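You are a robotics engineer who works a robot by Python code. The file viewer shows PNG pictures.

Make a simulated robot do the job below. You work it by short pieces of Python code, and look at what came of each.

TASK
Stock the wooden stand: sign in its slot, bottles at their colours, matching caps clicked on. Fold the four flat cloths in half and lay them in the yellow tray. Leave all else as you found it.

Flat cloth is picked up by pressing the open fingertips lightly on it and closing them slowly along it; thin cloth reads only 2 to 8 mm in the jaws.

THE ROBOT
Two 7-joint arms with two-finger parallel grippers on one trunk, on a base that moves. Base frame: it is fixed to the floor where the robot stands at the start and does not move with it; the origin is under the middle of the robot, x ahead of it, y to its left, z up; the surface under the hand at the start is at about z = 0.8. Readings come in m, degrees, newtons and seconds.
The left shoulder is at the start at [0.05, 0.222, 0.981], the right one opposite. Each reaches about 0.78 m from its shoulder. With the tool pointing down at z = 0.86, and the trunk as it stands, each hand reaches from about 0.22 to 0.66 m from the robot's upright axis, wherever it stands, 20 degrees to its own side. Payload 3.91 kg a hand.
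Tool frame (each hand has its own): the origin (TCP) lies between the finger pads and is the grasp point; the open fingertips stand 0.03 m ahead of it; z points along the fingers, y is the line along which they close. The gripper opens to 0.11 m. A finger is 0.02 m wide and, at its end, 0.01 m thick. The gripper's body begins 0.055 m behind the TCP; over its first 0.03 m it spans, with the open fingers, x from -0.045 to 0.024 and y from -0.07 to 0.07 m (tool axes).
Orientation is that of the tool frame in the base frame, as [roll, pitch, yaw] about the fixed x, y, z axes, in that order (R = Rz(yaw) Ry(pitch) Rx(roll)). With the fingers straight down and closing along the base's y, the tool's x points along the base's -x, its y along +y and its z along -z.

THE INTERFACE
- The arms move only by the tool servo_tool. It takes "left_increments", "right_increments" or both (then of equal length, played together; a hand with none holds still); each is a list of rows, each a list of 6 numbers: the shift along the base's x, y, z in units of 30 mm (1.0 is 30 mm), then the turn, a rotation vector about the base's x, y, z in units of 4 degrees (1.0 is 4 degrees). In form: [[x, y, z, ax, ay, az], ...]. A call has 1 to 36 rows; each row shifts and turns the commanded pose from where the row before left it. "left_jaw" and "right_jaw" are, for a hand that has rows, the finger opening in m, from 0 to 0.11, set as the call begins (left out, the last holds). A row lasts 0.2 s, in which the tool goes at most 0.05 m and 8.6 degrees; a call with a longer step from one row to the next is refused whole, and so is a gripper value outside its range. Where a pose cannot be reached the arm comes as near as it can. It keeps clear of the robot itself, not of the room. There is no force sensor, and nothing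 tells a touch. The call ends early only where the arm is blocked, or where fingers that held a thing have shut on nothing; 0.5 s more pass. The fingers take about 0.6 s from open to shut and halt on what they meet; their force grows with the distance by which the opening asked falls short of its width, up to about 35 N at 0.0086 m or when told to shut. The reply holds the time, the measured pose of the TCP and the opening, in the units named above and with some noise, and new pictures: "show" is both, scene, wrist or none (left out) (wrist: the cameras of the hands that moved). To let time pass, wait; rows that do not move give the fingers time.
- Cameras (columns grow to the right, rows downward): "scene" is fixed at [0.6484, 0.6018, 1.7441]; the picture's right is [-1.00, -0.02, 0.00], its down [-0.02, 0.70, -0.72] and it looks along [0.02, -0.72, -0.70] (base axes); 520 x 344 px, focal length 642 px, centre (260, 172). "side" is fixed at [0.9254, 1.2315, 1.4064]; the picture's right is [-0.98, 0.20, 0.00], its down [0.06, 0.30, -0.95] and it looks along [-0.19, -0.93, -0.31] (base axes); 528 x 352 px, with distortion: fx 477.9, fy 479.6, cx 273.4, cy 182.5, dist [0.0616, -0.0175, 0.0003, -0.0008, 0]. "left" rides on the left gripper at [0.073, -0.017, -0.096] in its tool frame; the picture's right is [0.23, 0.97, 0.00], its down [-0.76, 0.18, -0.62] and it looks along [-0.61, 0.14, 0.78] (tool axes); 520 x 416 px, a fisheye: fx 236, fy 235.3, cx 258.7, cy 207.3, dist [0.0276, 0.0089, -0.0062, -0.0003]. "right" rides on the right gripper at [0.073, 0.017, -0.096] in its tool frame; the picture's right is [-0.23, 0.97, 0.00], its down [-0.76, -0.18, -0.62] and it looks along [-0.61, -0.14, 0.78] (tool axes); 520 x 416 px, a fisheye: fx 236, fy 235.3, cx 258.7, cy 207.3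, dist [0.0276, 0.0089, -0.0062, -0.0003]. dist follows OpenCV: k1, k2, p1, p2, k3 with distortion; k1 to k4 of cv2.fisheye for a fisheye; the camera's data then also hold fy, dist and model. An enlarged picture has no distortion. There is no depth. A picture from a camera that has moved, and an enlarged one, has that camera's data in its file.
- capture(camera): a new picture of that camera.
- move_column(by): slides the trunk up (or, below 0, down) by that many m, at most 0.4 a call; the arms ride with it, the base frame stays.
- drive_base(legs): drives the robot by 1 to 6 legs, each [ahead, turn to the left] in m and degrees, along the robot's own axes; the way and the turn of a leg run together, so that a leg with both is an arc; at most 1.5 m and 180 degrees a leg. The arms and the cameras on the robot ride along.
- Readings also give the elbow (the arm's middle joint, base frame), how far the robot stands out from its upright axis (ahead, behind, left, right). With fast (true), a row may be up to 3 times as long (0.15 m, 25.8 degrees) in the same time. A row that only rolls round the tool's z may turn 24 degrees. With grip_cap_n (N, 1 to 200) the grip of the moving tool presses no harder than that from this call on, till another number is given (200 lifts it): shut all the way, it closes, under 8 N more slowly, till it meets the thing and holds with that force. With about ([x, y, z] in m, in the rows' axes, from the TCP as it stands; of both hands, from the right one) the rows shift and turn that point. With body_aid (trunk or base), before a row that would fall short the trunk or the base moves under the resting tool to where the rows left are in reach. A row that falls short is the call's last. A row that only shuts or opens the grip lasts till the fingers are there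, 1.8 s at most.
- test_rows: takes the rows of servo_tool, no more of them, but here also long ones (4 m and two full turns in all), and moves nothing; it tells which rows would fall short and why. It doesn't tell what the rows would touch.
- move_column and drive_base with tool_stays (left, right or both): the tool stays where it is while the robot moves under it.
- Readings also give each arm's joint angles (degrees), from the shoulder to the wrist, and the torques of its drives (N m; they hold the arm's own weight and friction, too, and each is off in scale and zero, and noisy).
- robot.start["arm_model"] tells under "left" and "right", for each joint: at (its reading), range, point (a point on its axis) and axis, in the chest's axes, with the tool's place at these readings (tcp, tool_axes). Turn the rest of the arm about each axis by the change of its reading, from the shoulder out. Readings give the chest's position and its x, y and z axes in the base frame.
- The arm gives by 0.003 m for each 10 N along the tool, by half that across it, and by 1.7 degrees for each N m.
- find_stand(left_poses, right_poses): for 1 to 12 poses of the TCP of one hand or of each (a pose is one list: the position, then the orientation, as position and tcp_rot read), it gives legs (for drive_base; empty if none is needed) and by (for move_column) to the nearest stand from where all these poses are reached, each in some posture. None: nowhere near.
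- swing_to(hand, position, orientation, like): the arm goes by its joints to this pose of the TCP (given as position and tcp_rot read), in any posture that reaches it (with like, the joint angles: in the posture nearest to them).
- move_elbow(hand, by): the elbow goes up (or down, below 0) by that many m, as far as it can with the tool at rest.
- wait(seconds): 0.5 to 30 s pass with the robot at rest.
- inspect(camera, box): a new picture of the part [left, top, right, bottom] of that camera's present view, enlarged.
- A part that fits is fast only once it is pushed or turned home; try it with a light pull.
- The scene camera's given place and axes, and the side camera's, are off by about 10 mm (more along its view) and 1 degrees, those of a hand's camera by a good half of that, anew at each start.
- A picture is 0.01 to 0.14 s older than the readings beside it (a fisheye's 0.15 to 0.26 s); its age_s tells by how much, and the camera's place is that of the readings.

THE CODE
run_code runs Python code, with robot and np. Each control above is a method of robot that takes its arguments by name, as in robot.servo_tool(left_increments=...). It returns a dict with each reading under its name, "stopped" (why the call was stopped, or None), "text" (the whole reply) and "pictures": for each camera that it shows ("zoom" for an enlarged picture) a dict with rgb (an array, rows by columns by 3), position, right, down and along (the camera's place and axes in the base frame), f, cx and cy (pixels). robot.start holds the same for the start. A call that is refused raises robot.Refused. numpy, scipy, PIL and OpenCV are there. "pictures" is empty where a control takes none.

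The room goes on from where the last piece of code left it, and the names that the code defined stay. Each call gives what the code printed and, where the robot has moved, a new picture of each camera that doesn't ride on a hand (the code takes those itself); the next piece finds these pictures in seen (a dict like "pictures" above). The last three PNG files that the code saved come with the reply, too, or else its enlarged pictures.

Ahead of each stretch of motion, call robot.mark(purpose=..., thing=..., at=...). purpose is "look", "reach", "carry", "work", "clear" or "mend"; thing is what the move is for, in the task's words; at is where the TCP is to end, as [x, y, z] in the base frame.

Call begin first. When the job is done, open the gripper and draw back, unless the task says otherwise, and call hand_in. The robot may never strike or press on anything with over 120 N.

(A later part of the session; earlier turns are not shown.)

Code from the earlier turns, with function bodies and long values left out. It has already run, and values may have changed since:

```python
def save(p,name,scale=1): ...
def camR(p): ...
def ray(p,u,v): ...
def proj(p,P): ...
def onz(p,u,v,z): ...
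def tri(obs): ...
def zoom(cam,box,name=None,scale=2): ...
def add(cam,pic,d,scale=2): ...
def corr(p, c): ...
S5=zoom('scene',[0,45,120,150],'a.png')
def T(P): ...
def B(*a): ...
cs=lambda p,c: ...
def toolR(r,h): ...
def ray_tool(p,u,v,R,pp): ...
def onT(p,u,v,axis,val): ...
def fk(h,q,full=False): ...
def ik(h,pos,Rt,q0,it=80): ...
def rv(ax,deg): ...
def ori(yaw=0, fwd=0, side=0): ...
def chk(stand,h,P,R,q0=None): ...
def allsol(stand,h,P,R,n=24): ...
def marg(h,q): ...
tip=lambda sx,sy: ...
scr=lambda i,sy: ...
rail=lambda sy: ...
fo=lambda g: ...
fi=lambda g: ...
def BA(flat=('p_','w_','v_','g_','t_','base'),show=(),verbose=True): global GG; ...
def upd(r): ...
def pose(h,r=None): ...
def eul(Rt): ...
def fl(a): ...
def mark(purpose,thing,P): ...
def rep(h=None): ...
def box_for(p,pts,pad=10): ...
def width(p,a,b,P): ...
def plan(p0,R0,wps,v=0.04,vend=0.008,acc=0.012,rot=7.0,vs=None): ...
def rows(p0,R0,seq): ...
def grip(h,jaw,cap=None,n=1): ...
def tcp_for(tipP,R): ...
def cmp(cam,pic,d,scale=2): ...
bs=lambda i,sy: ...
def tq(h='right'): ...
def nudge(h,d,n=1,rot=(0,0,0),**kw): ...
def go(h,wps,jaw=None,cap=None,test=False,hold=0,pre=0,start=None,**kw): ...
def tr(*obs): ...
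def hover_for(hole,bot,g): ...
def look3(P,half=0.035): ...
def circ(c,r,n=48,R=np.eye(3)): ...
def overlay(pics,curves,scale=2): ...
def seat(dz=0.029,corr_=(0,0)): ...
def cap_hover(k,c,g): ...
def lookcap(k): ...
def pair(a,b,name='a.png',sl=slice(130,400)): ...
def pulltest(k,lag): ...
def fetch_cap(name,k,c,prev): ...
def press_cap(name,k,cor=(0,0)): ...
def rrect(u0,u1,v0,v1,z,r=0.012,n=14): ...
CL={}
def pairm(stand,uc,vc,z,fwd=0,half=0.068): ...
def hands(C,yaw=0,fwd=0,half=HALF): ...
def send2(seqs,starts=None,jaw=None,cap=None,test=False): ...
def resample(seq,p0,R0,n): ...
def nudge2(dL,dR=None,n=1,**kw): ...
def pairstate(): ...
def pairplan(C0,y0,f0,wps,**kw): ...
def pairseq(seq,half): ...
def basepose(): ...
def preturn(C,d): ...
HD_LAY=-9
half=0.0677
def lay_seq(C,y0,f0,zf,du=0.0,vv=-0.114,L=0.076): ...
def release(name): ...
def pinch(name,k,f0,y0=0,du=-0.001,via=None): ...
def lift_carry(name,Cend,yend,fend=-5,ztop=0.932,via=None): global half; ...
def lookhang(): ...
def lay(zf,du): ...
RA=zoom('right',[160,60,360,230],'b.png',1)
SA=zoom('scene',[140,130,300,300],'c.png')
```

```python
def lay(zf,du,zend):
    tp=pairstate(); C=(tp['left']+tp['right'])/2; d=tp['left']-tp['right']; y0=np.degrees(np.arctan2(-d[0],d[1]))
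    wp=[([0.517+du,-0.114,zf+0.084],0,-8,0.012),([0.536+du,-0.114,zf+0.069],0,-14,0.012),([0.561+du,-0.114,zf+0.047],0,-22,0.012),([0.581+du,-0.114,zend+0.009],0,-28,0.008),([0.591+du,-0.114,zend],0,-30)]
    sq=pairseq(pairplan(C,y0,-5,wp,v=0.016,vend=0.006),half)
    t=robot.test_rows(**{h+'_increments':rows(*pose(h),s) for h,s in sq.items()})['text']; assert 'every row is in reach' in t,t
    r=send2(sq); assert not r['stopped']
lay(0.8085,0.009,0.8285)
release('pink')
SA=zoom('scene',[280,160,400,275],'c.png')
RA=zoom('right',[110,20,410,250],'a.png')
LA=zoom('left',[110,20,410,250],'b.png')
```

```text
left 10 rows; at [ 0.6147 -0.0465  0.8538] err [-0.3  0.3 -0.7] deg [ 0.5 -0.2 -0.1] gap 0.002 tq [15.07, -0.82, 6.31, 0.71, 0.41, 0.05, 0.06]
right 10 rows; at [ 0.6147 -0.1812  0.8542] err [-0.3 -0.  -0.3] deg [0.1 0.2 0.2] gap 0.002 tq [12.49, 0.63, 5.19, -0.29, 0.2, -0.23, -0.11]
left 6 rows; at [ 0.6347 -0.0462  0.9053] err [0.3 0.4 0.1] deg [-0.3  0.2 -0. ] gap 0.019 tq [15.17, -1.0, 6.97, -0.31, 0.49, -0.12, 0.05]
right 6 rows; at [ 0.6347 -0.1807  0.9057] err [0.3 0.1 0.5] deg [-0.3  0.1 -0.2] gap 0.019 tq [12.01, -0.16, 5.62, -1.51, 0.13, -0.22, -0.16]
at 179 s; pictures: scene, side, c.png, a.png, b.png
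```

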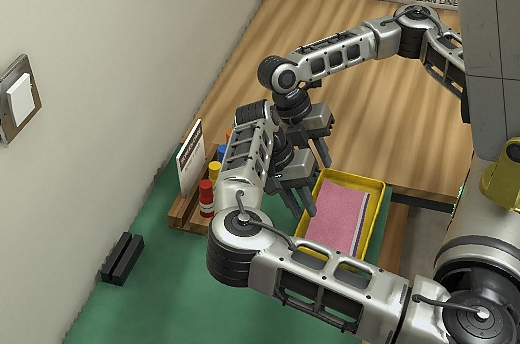

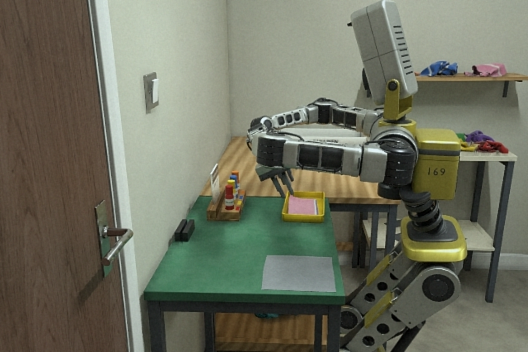

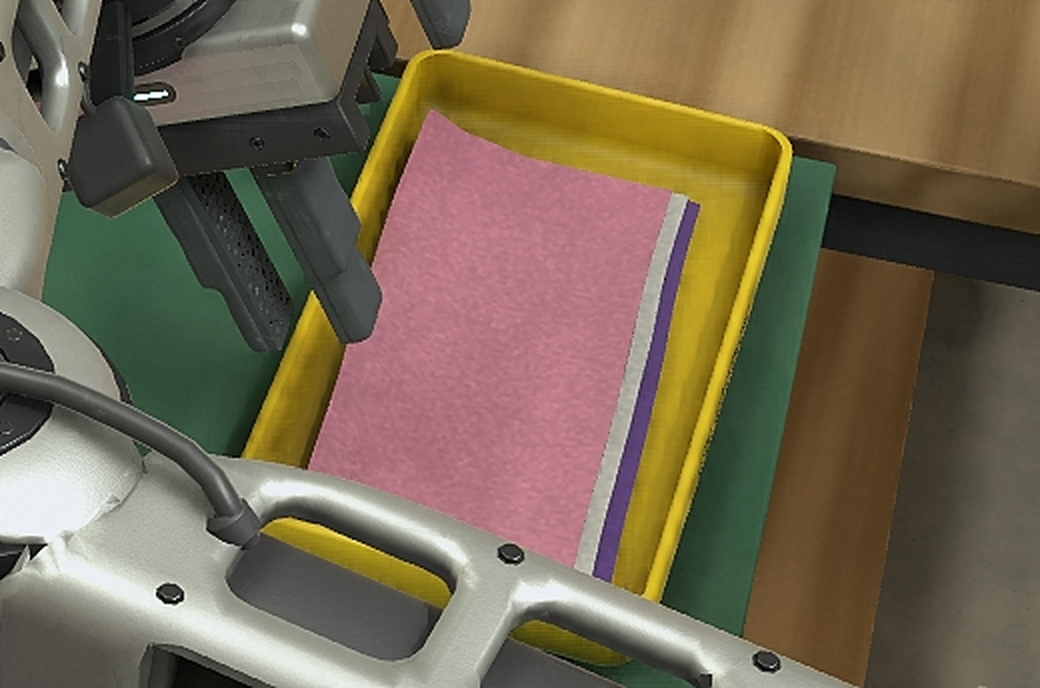

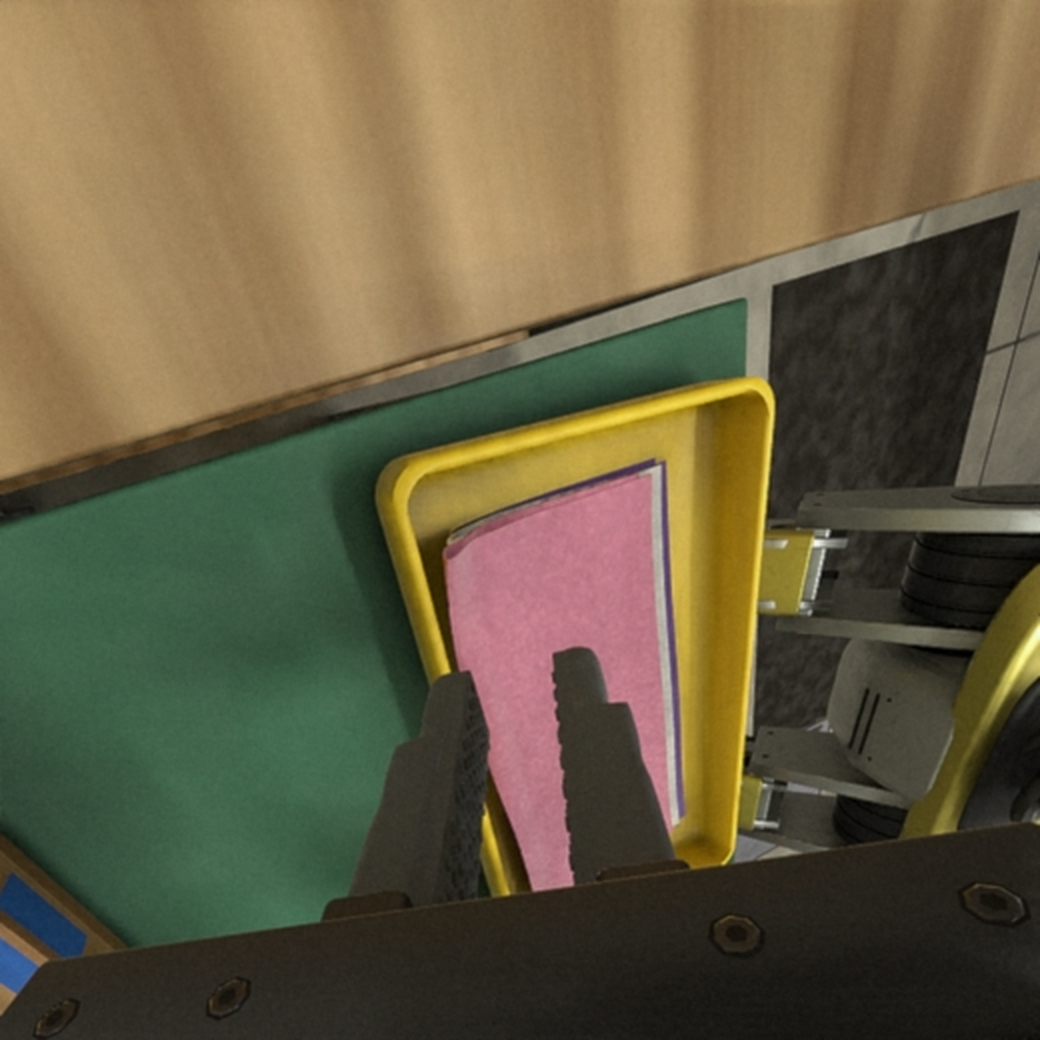

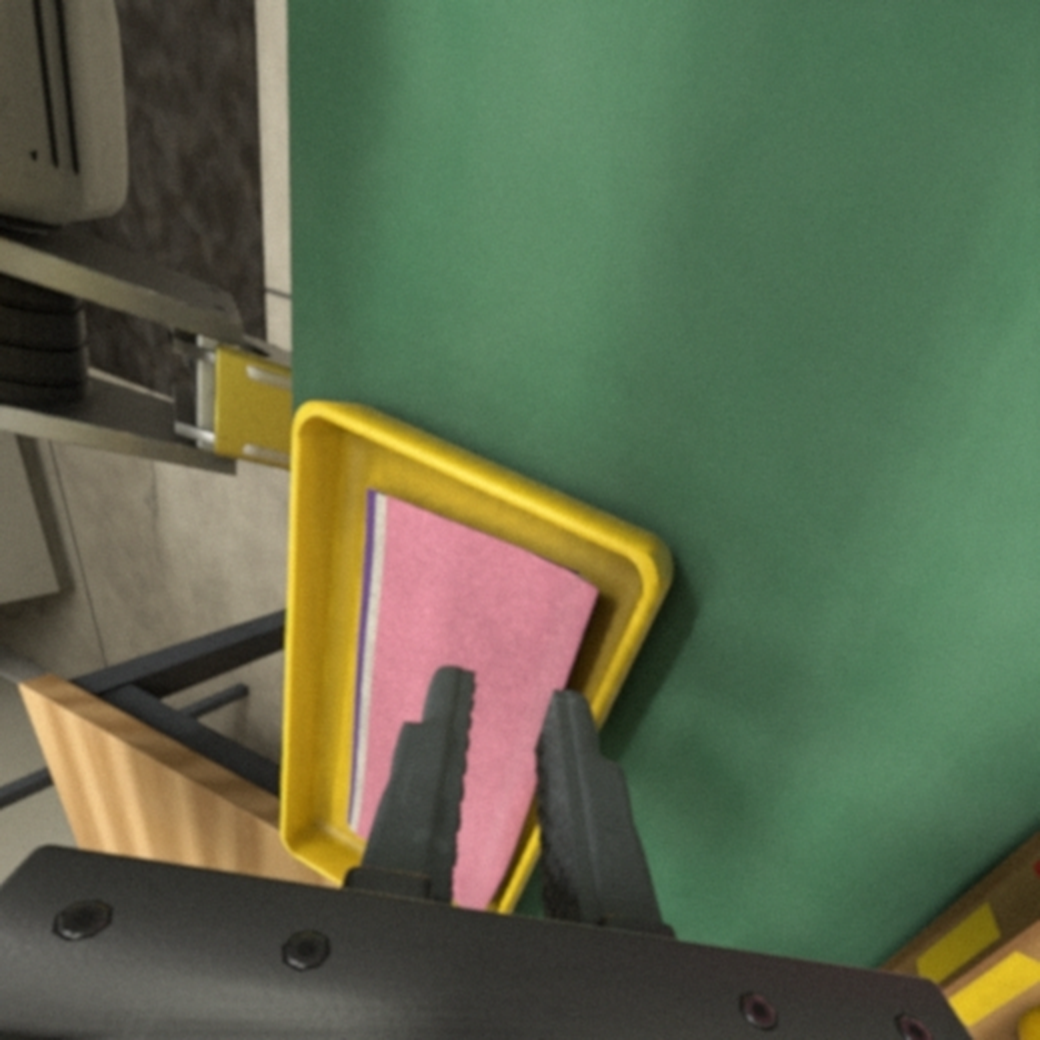

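```python
print('fold corner',tr(('scene',SA,(433,110)),('right',RA,(445,552))),'free corner',tr(('scene',SA,(671,192)),('right',RA,(651,473))))
cg=CL['g'].mean(0); mark('reach','grey cloth',[cg[0],cg[1],0.831])
upd(robot.drive_base(legs=[[0,16.0]])); print(basepose())
tp=pairstate(); d=tp['left']-tp['right']; y0=np.degrees(np.arctan2(-d[0],d[1])); print(y0)
r=pinch('grey','g',-25,y0=y0,du=-0.001)
LA=zoom('left',[160,60,360,230],'a.png',1)
RA=zoom('right',[160,60,360,230],'b.png',1)
DA=zoom('side',[250,220,350,305],'c.png')
```

```text
fold corner (array([ 0.6158, -0.2047,  0.8223]), [np.float64(0.8), np.float64(0.8)]) free corner (array([ 0.5309, -0.2021,  0.8091]), [np.float64(1.2), np.float64(1.2)])
(np.float64(0.2754436706683769), np.float64(0.07000331626952216), np.float64(6.754958109333942))
16.141137221088044
every row is in reach
left 16 rows; at [0.5871 0.3871 0.8311] err [-0.5  0.5  3.1] deg [ 0.1 -0.2 -0.2] gap 0.042 tq [6.75, -1.84, 4.46, 0.46, 0.01, 0.22, 0.05]
right 16 rows; at [0.5857 0.2506 0.8311] err [ 0.1 -0.   3.1] deg [-0.  -0.   0.3] gap 0.042 tq [9.01, 0.46, 3.79, -0.51, -0.13, 0.23, -0.19]
{'left': np.float64(0.0030999999999999917), 'right': np.float64(0.0030999999999999917)}
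left torques [6.56, -0.7, 4.68, 0.73, -0.12, 0.25, 0.15] pos [0.5878 0.3864 0.8311] gap 0.0022 chest [0.2836, -0.0002, 1.0813]
right torques [9.66, 1.32, 3.18, -1.31, -0.3, -0.19, -0.2] pos [0.5852 0.2512 0.8311] gap 0.002 chest [0.2836, -0.0002, 1.0813]
at 190 s; pictures: scene, side, a.png, b.png, c.png
```

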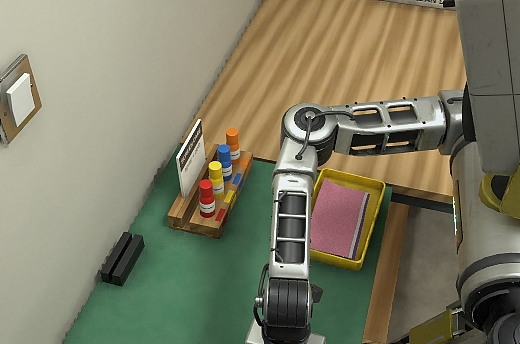

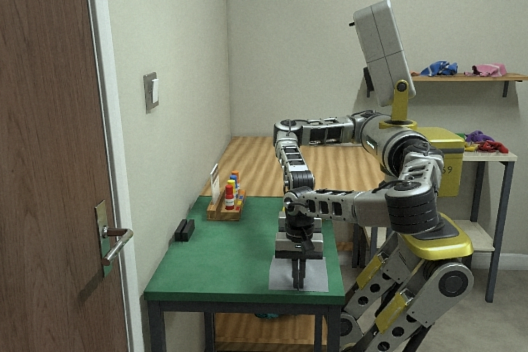

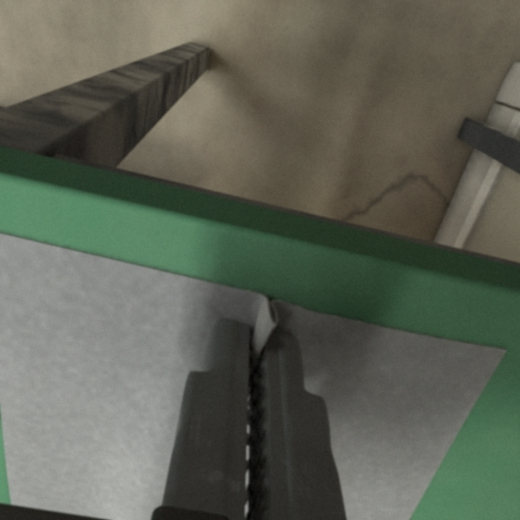

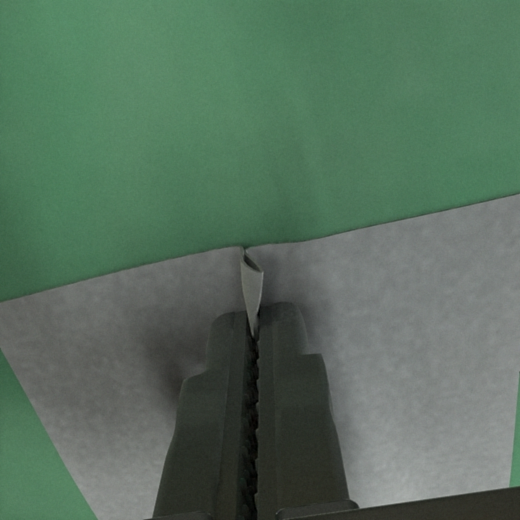

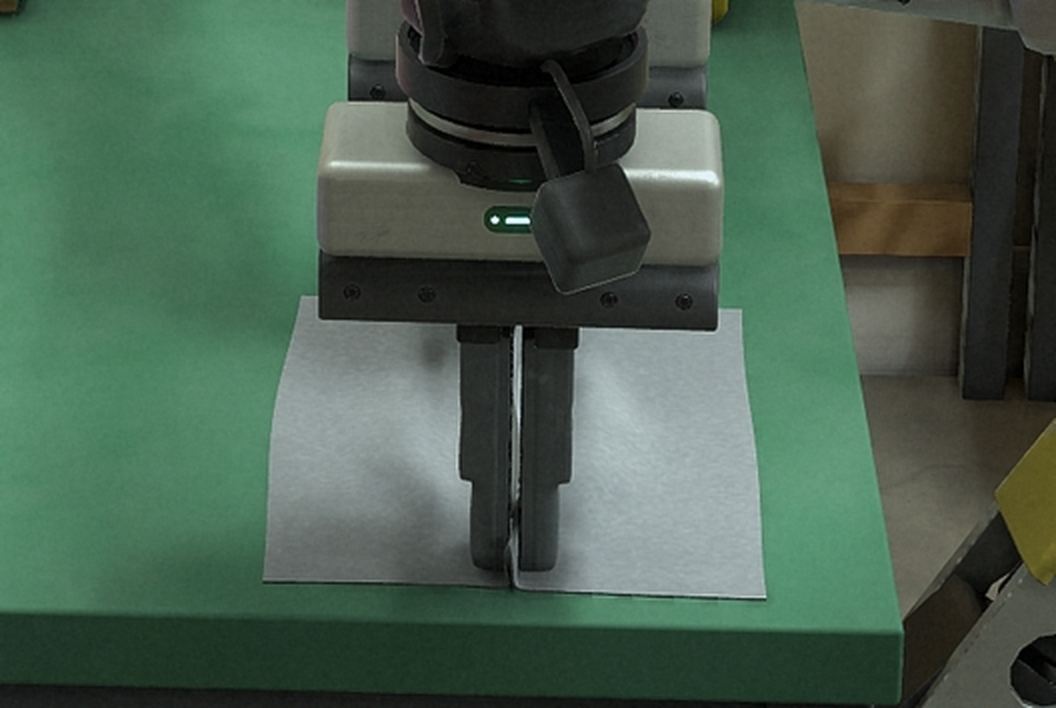

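```python
dturn=HD_LAY-basepose()[2]; Cpre=preturn([0.527,-0.114,0.932],-dturn); print(dturn,Cpre)
r=lift_carry('grey',Cpre,-dturn)
upd(robot.drive_base(legs=[[0,float(dturn)]])); print(basepose(),pairstate()); lookhang()
```

```text
-15.77275003687964 [ 0.5675 -0.0385  0.932 ]
every row is in reach
left 20 rows; at [0.552  0.0278 0.9621] err [0.3 0.8 0.2] deg [-0.5 -0.   0. ] gap 0.002 tq [10.99, 2.06, 6.48, -1.34, 0.02, 0.06, 0.04]
right 20 rows; at [ 0.589  -0.1035  0.9622] err [ 0.7 -0.9  0.3] deg [-0.4  0.1  0. ] gap 0.002 tq [8.08, -0.32, 4.43, -1.89, -0.12, -0.06, -0.13]
(np.float64(0.27566027568398205), np.float64(0.07036812069276104), np.float64(-8.94749244996437)) {'left': array([ 0.5273, -0.0453,  0.9321]), 'right': array([ 0.5275, -0.1814,  0.9324])}
at 197 s; pictures: scene, side, c.png, a.png, b.png
```

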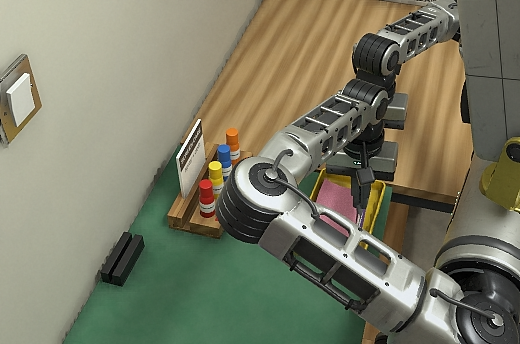

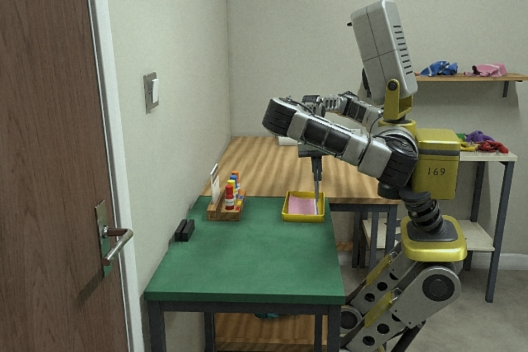

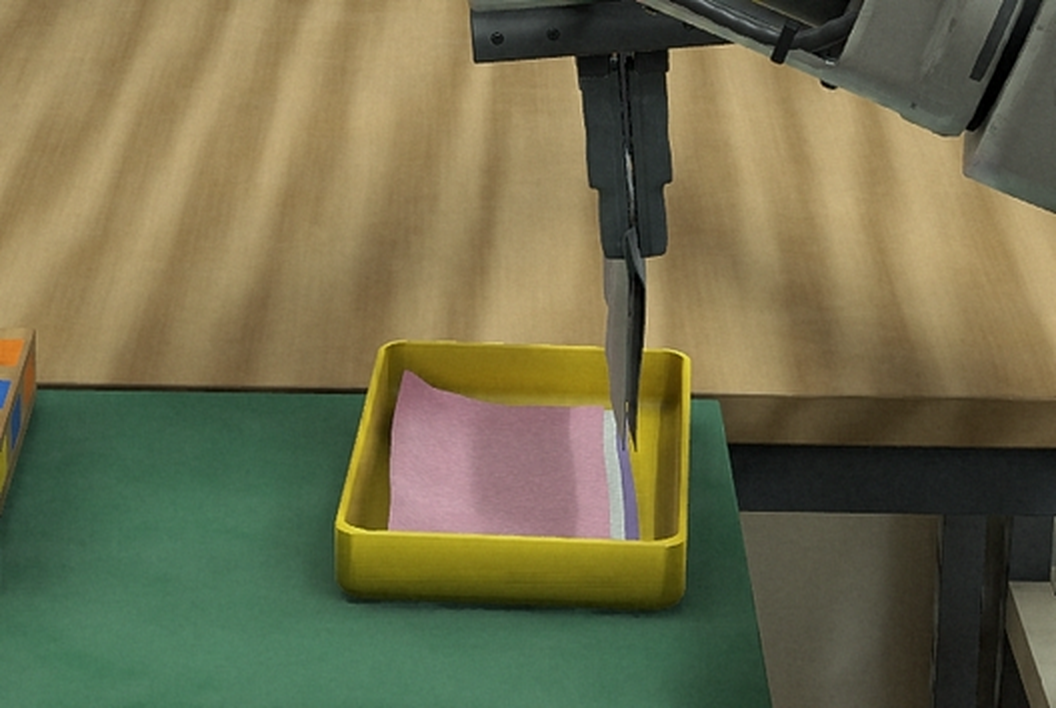

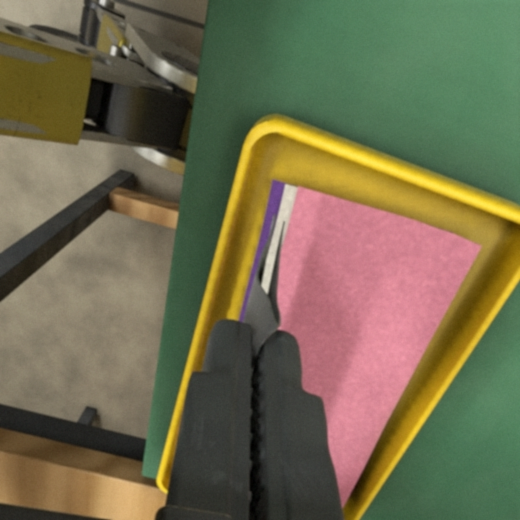

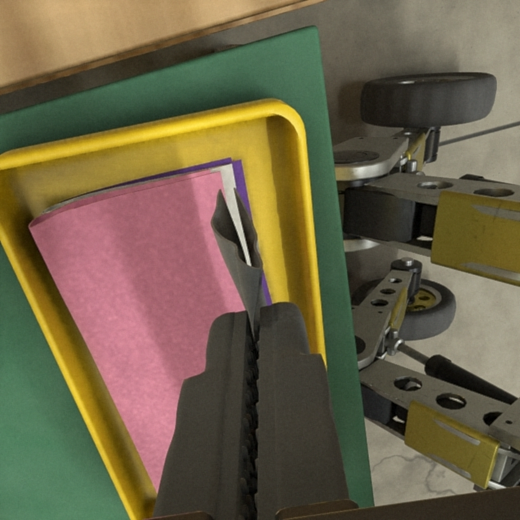

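```python
lay(0.809,0.002,0.834)
release('grey')
SA=zoom('scene',[280,160,400,275],'c.png')
RA=zoom('right',[160,70,360,230],'a.png')
LA=zoom('left',[160,70,360,230],'b.png')
```

```text
left 10 rows; at [ 0.6077 -0.0461  0.8597] err [-0.3  0.5 -0.3] deg [-0.3 -0.1  0. ] gap 0.002 tq [15.34, -0.78, 6.65, 0.42, 0.4, 0.07, 0.11]
right 10 rows; at [ 0.6074 -0.1814  0.8601] err [-0.6 -0.   0.1] deg [0.1 0.  0.1] gap 0.002 tq [12.34, 1.35, 5.51, 0.05, 0.19, -0.22, -0.17]
left 6 rows; at [ 0.6274 -0.0475  0.9119] err [ 0.1 -1.   0.8] deg [0.5 0.3 0.1] gap 0.019 tq [14.57, -0.34, 6.71, -0.61, 0.27, 0.08, 0.0]
right 6 rows; at [ 0.6272 -0.1811  0.9112] err [-0.1  0.1  0.1] deg [-0.1  0.1 -0. ] gap 0.019 tq [12.04, 0.28, 5.41, -0.94, 0.12, -0.22, -0.24]
at 201 s; pictures: scene, side, c.png, a.png, b.png
```

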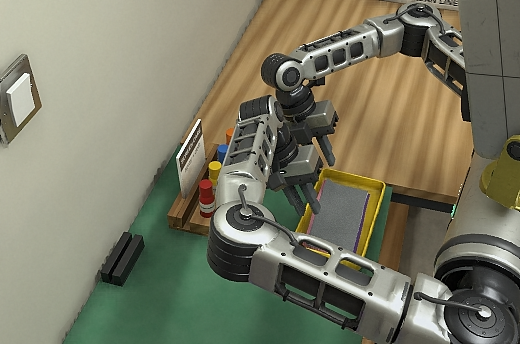

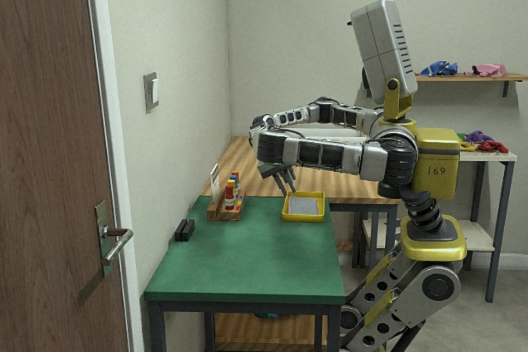

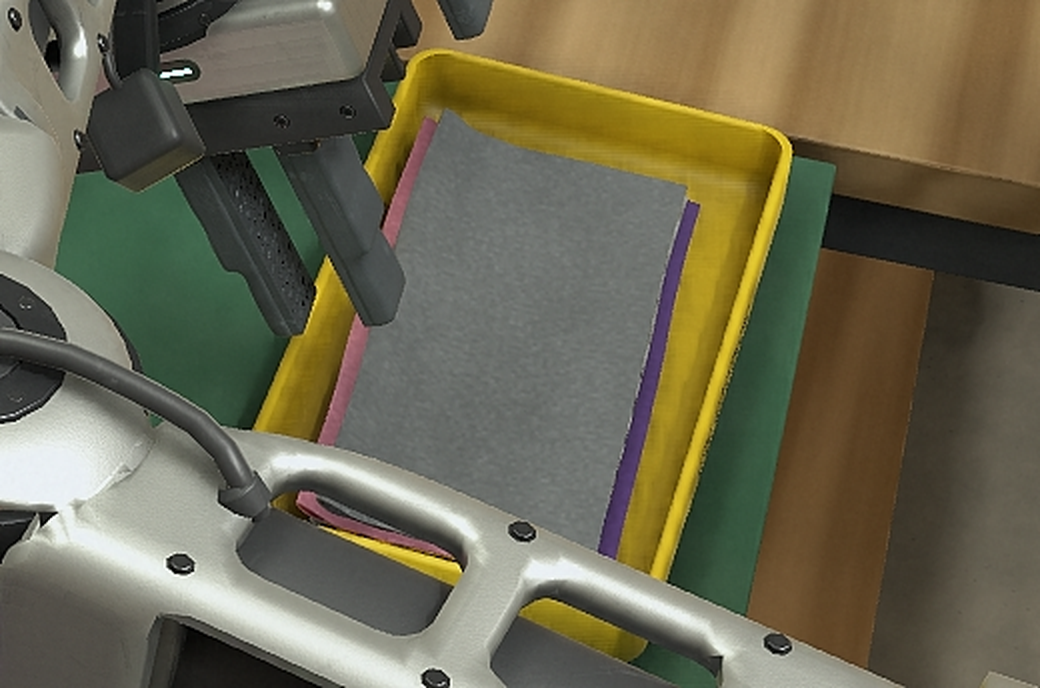

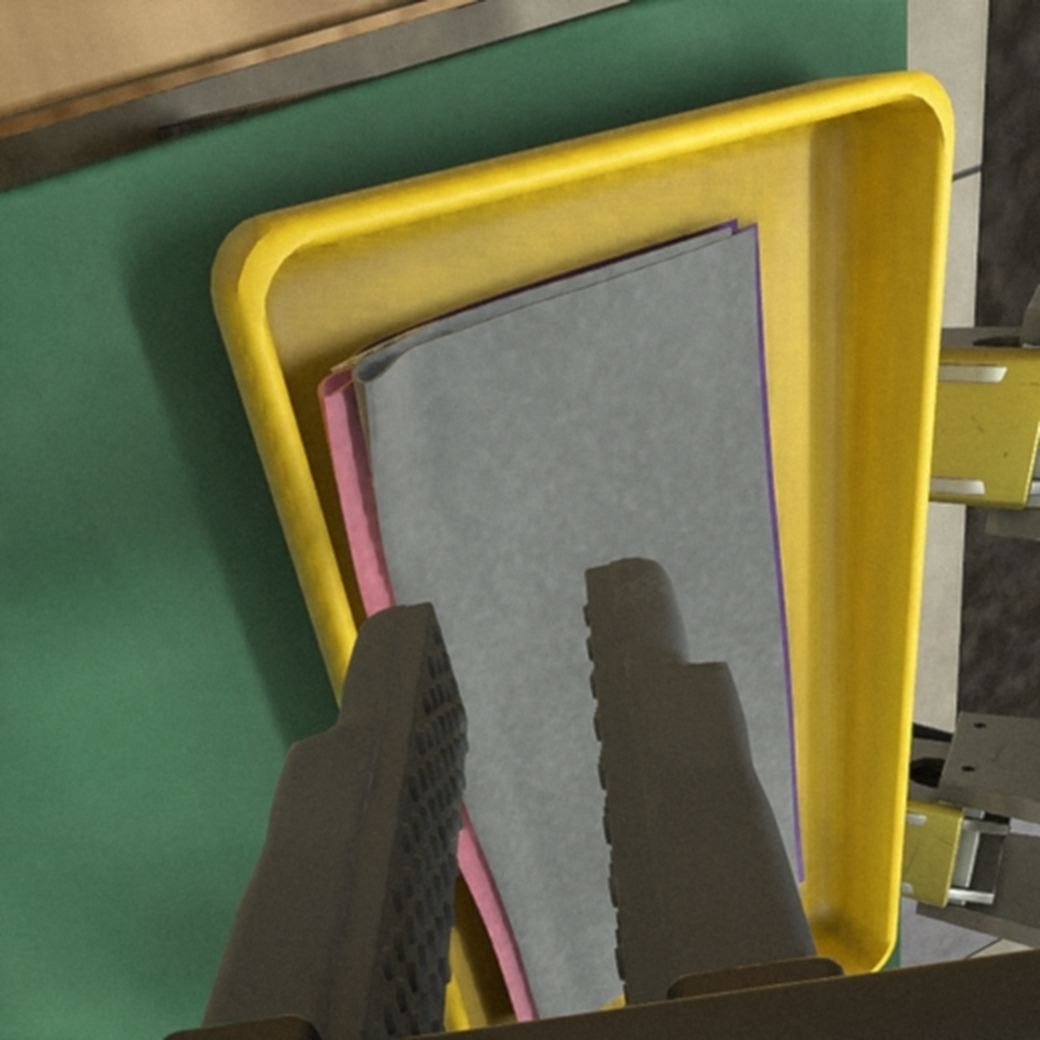

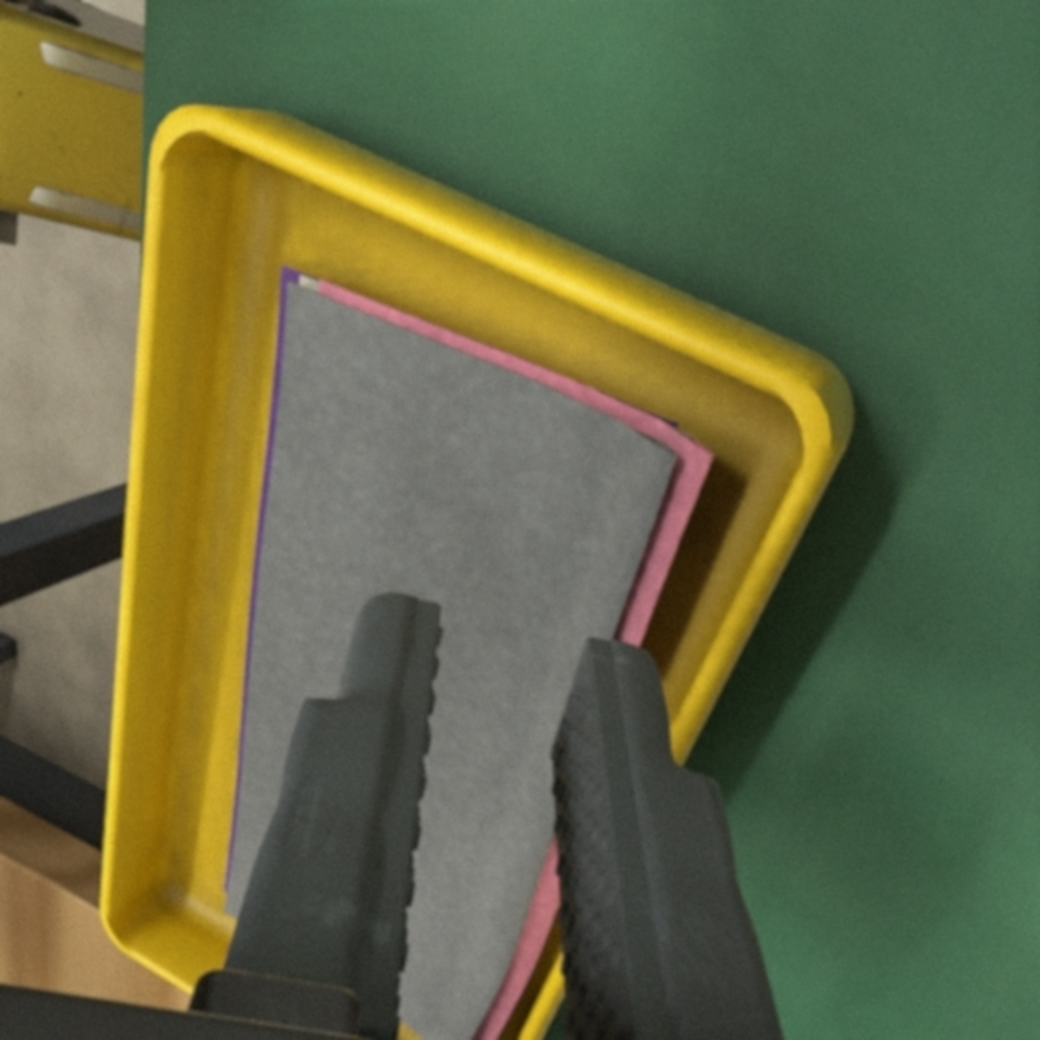

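```python
print('grey fold corner',tr(('scene',SA,(445,109)),('right',RA,(358,378))))
pL,RL_=pose('left'); pR,RR_=pose('right')
eL=np.array([0.59,0.33,0.99]); eR=np.array([0.57,-0.31,0.99])
sL=plan(pL,RL_,[([0.62,0.0,0.975],ori(-90,-12),0.04),(eL,ori(-90))],v=0.045)
sR=resample(plan(pR,RR_,[([0.62,-0.2,0.975],ori(90,-12),0.04),(eR,ori(90))]),pR,RR_,len(sL))
send2({'left':sL,'right':sR},test=True)
mark('clear','cloths in the tray',eR)
send2({'left':sL,'right':sR},jaw=0.11,cap=200)
SF=zoom('scene',[150,110,270,245],'a.png')
DF=zoom('side',[165,150,345,250],'b.png')
ST=zoom('scene',[280,160,400,275],'c.png')
```

```text
grey fold corner (array([ 0.6115, -0.2054,  0.8233]), [np.float64(1.2), np.float64(1.2)])
14 every row is in reach
left 14 rows; at [0.5898 0.331  0.9895] err [-0.2  1.  -0.5] deg [-0.4  0.1 -0.1] gap 0.11 tq [6.11, -4.78, 4.91, -1.52, 0.0, -0.01, 0.12]
right 14 rows; at [ 0.5711 -0.3104  0.9902] err [ 1.1 -0.4  0.2] deg [ 0.2 -0.1 -0.1] gap 0.11 tq [7.46, -1.2, 5.3, -1.5, -0.04, 0.02, -0.11]
at 204 s; pictures: scene, side, a.png, b.png, c.png
```

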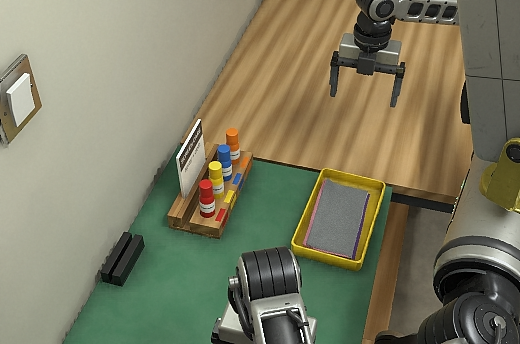

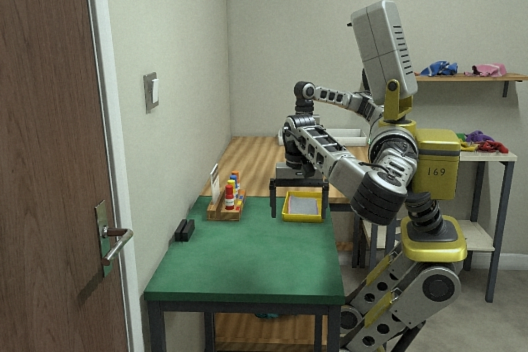

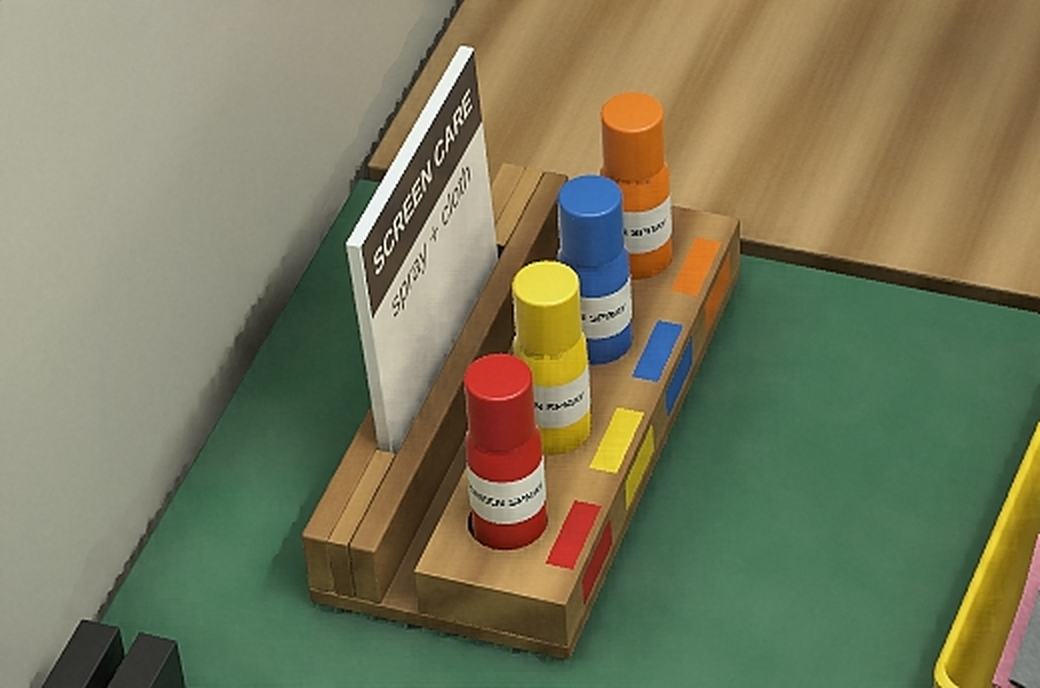

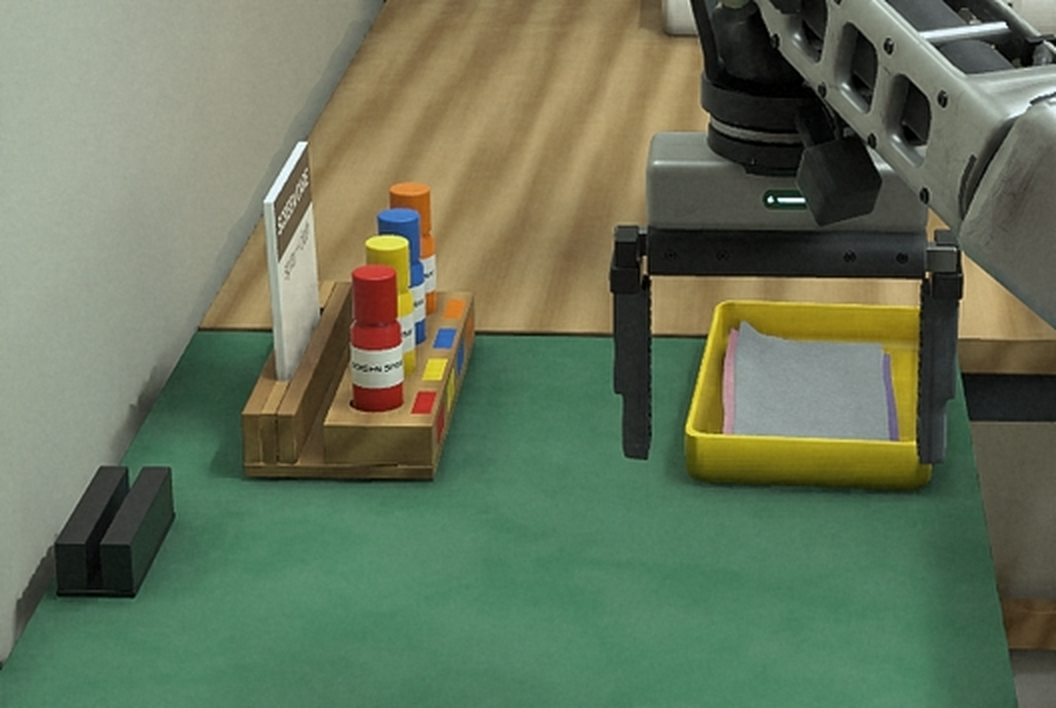

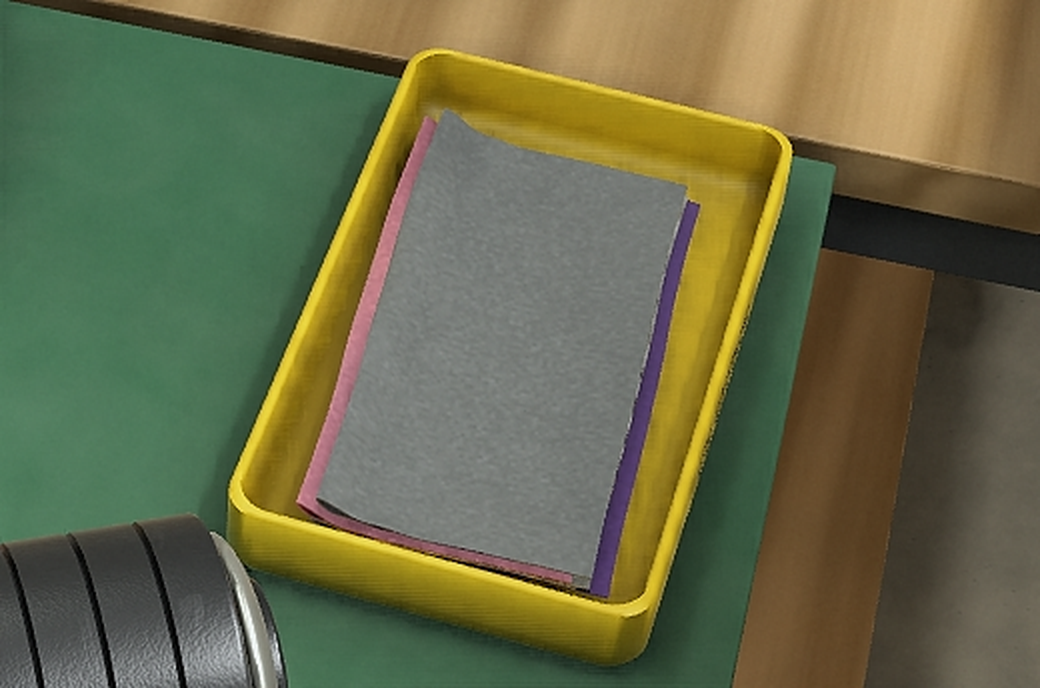

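```python
for k,a,b in [('O',(410,189),(632,112)),('B',(398,215),(590,195)),('Y',(387,243),(546,283)),('R',(374,273),(498,376))]: print(k,tr(('side',DF,a),('scene',SF,b)))
print('sign top',tr(('side',DF,(263,201)),('scene',SF,(346,243))))
S5b=zoom('scene',[0,45,120,150]); pair(S5,S5b,sl=slice(0,200))
```

```text
O (array([ 0.8134, -0.1948,  0.9089]), [np.float64(0.2), np.float64(0.2)])
B (array([ 0.8137, -0.143 ,  0.9089]), [np.float64(0.1), np.float64(0.1)])
Y (array([ 0.8135, -0.0911,  0.9088]), [np.float64(0.1), np.float64(0.1)])
R (array([ 0.8139, -0.0395,  0.9084]), [np.float64(0.2), np.float64(0.2)])
sign top (array([ 0.8764, -0.0557,  0.9442]), [np.float64(0.1), np.float64(0.1)])
at 204 s; pictures: a.png
```

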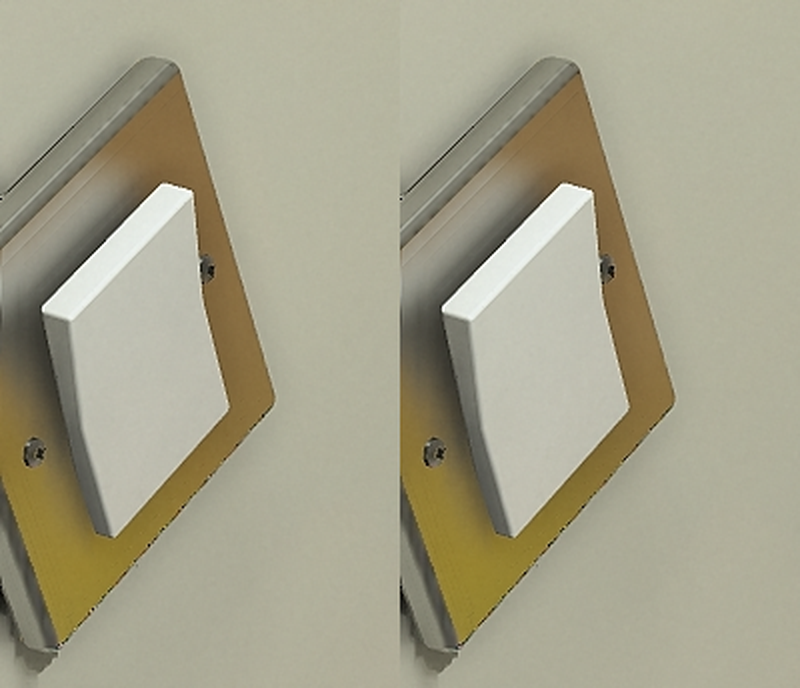

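Request:
hand_in()

```text
Handed in.
```

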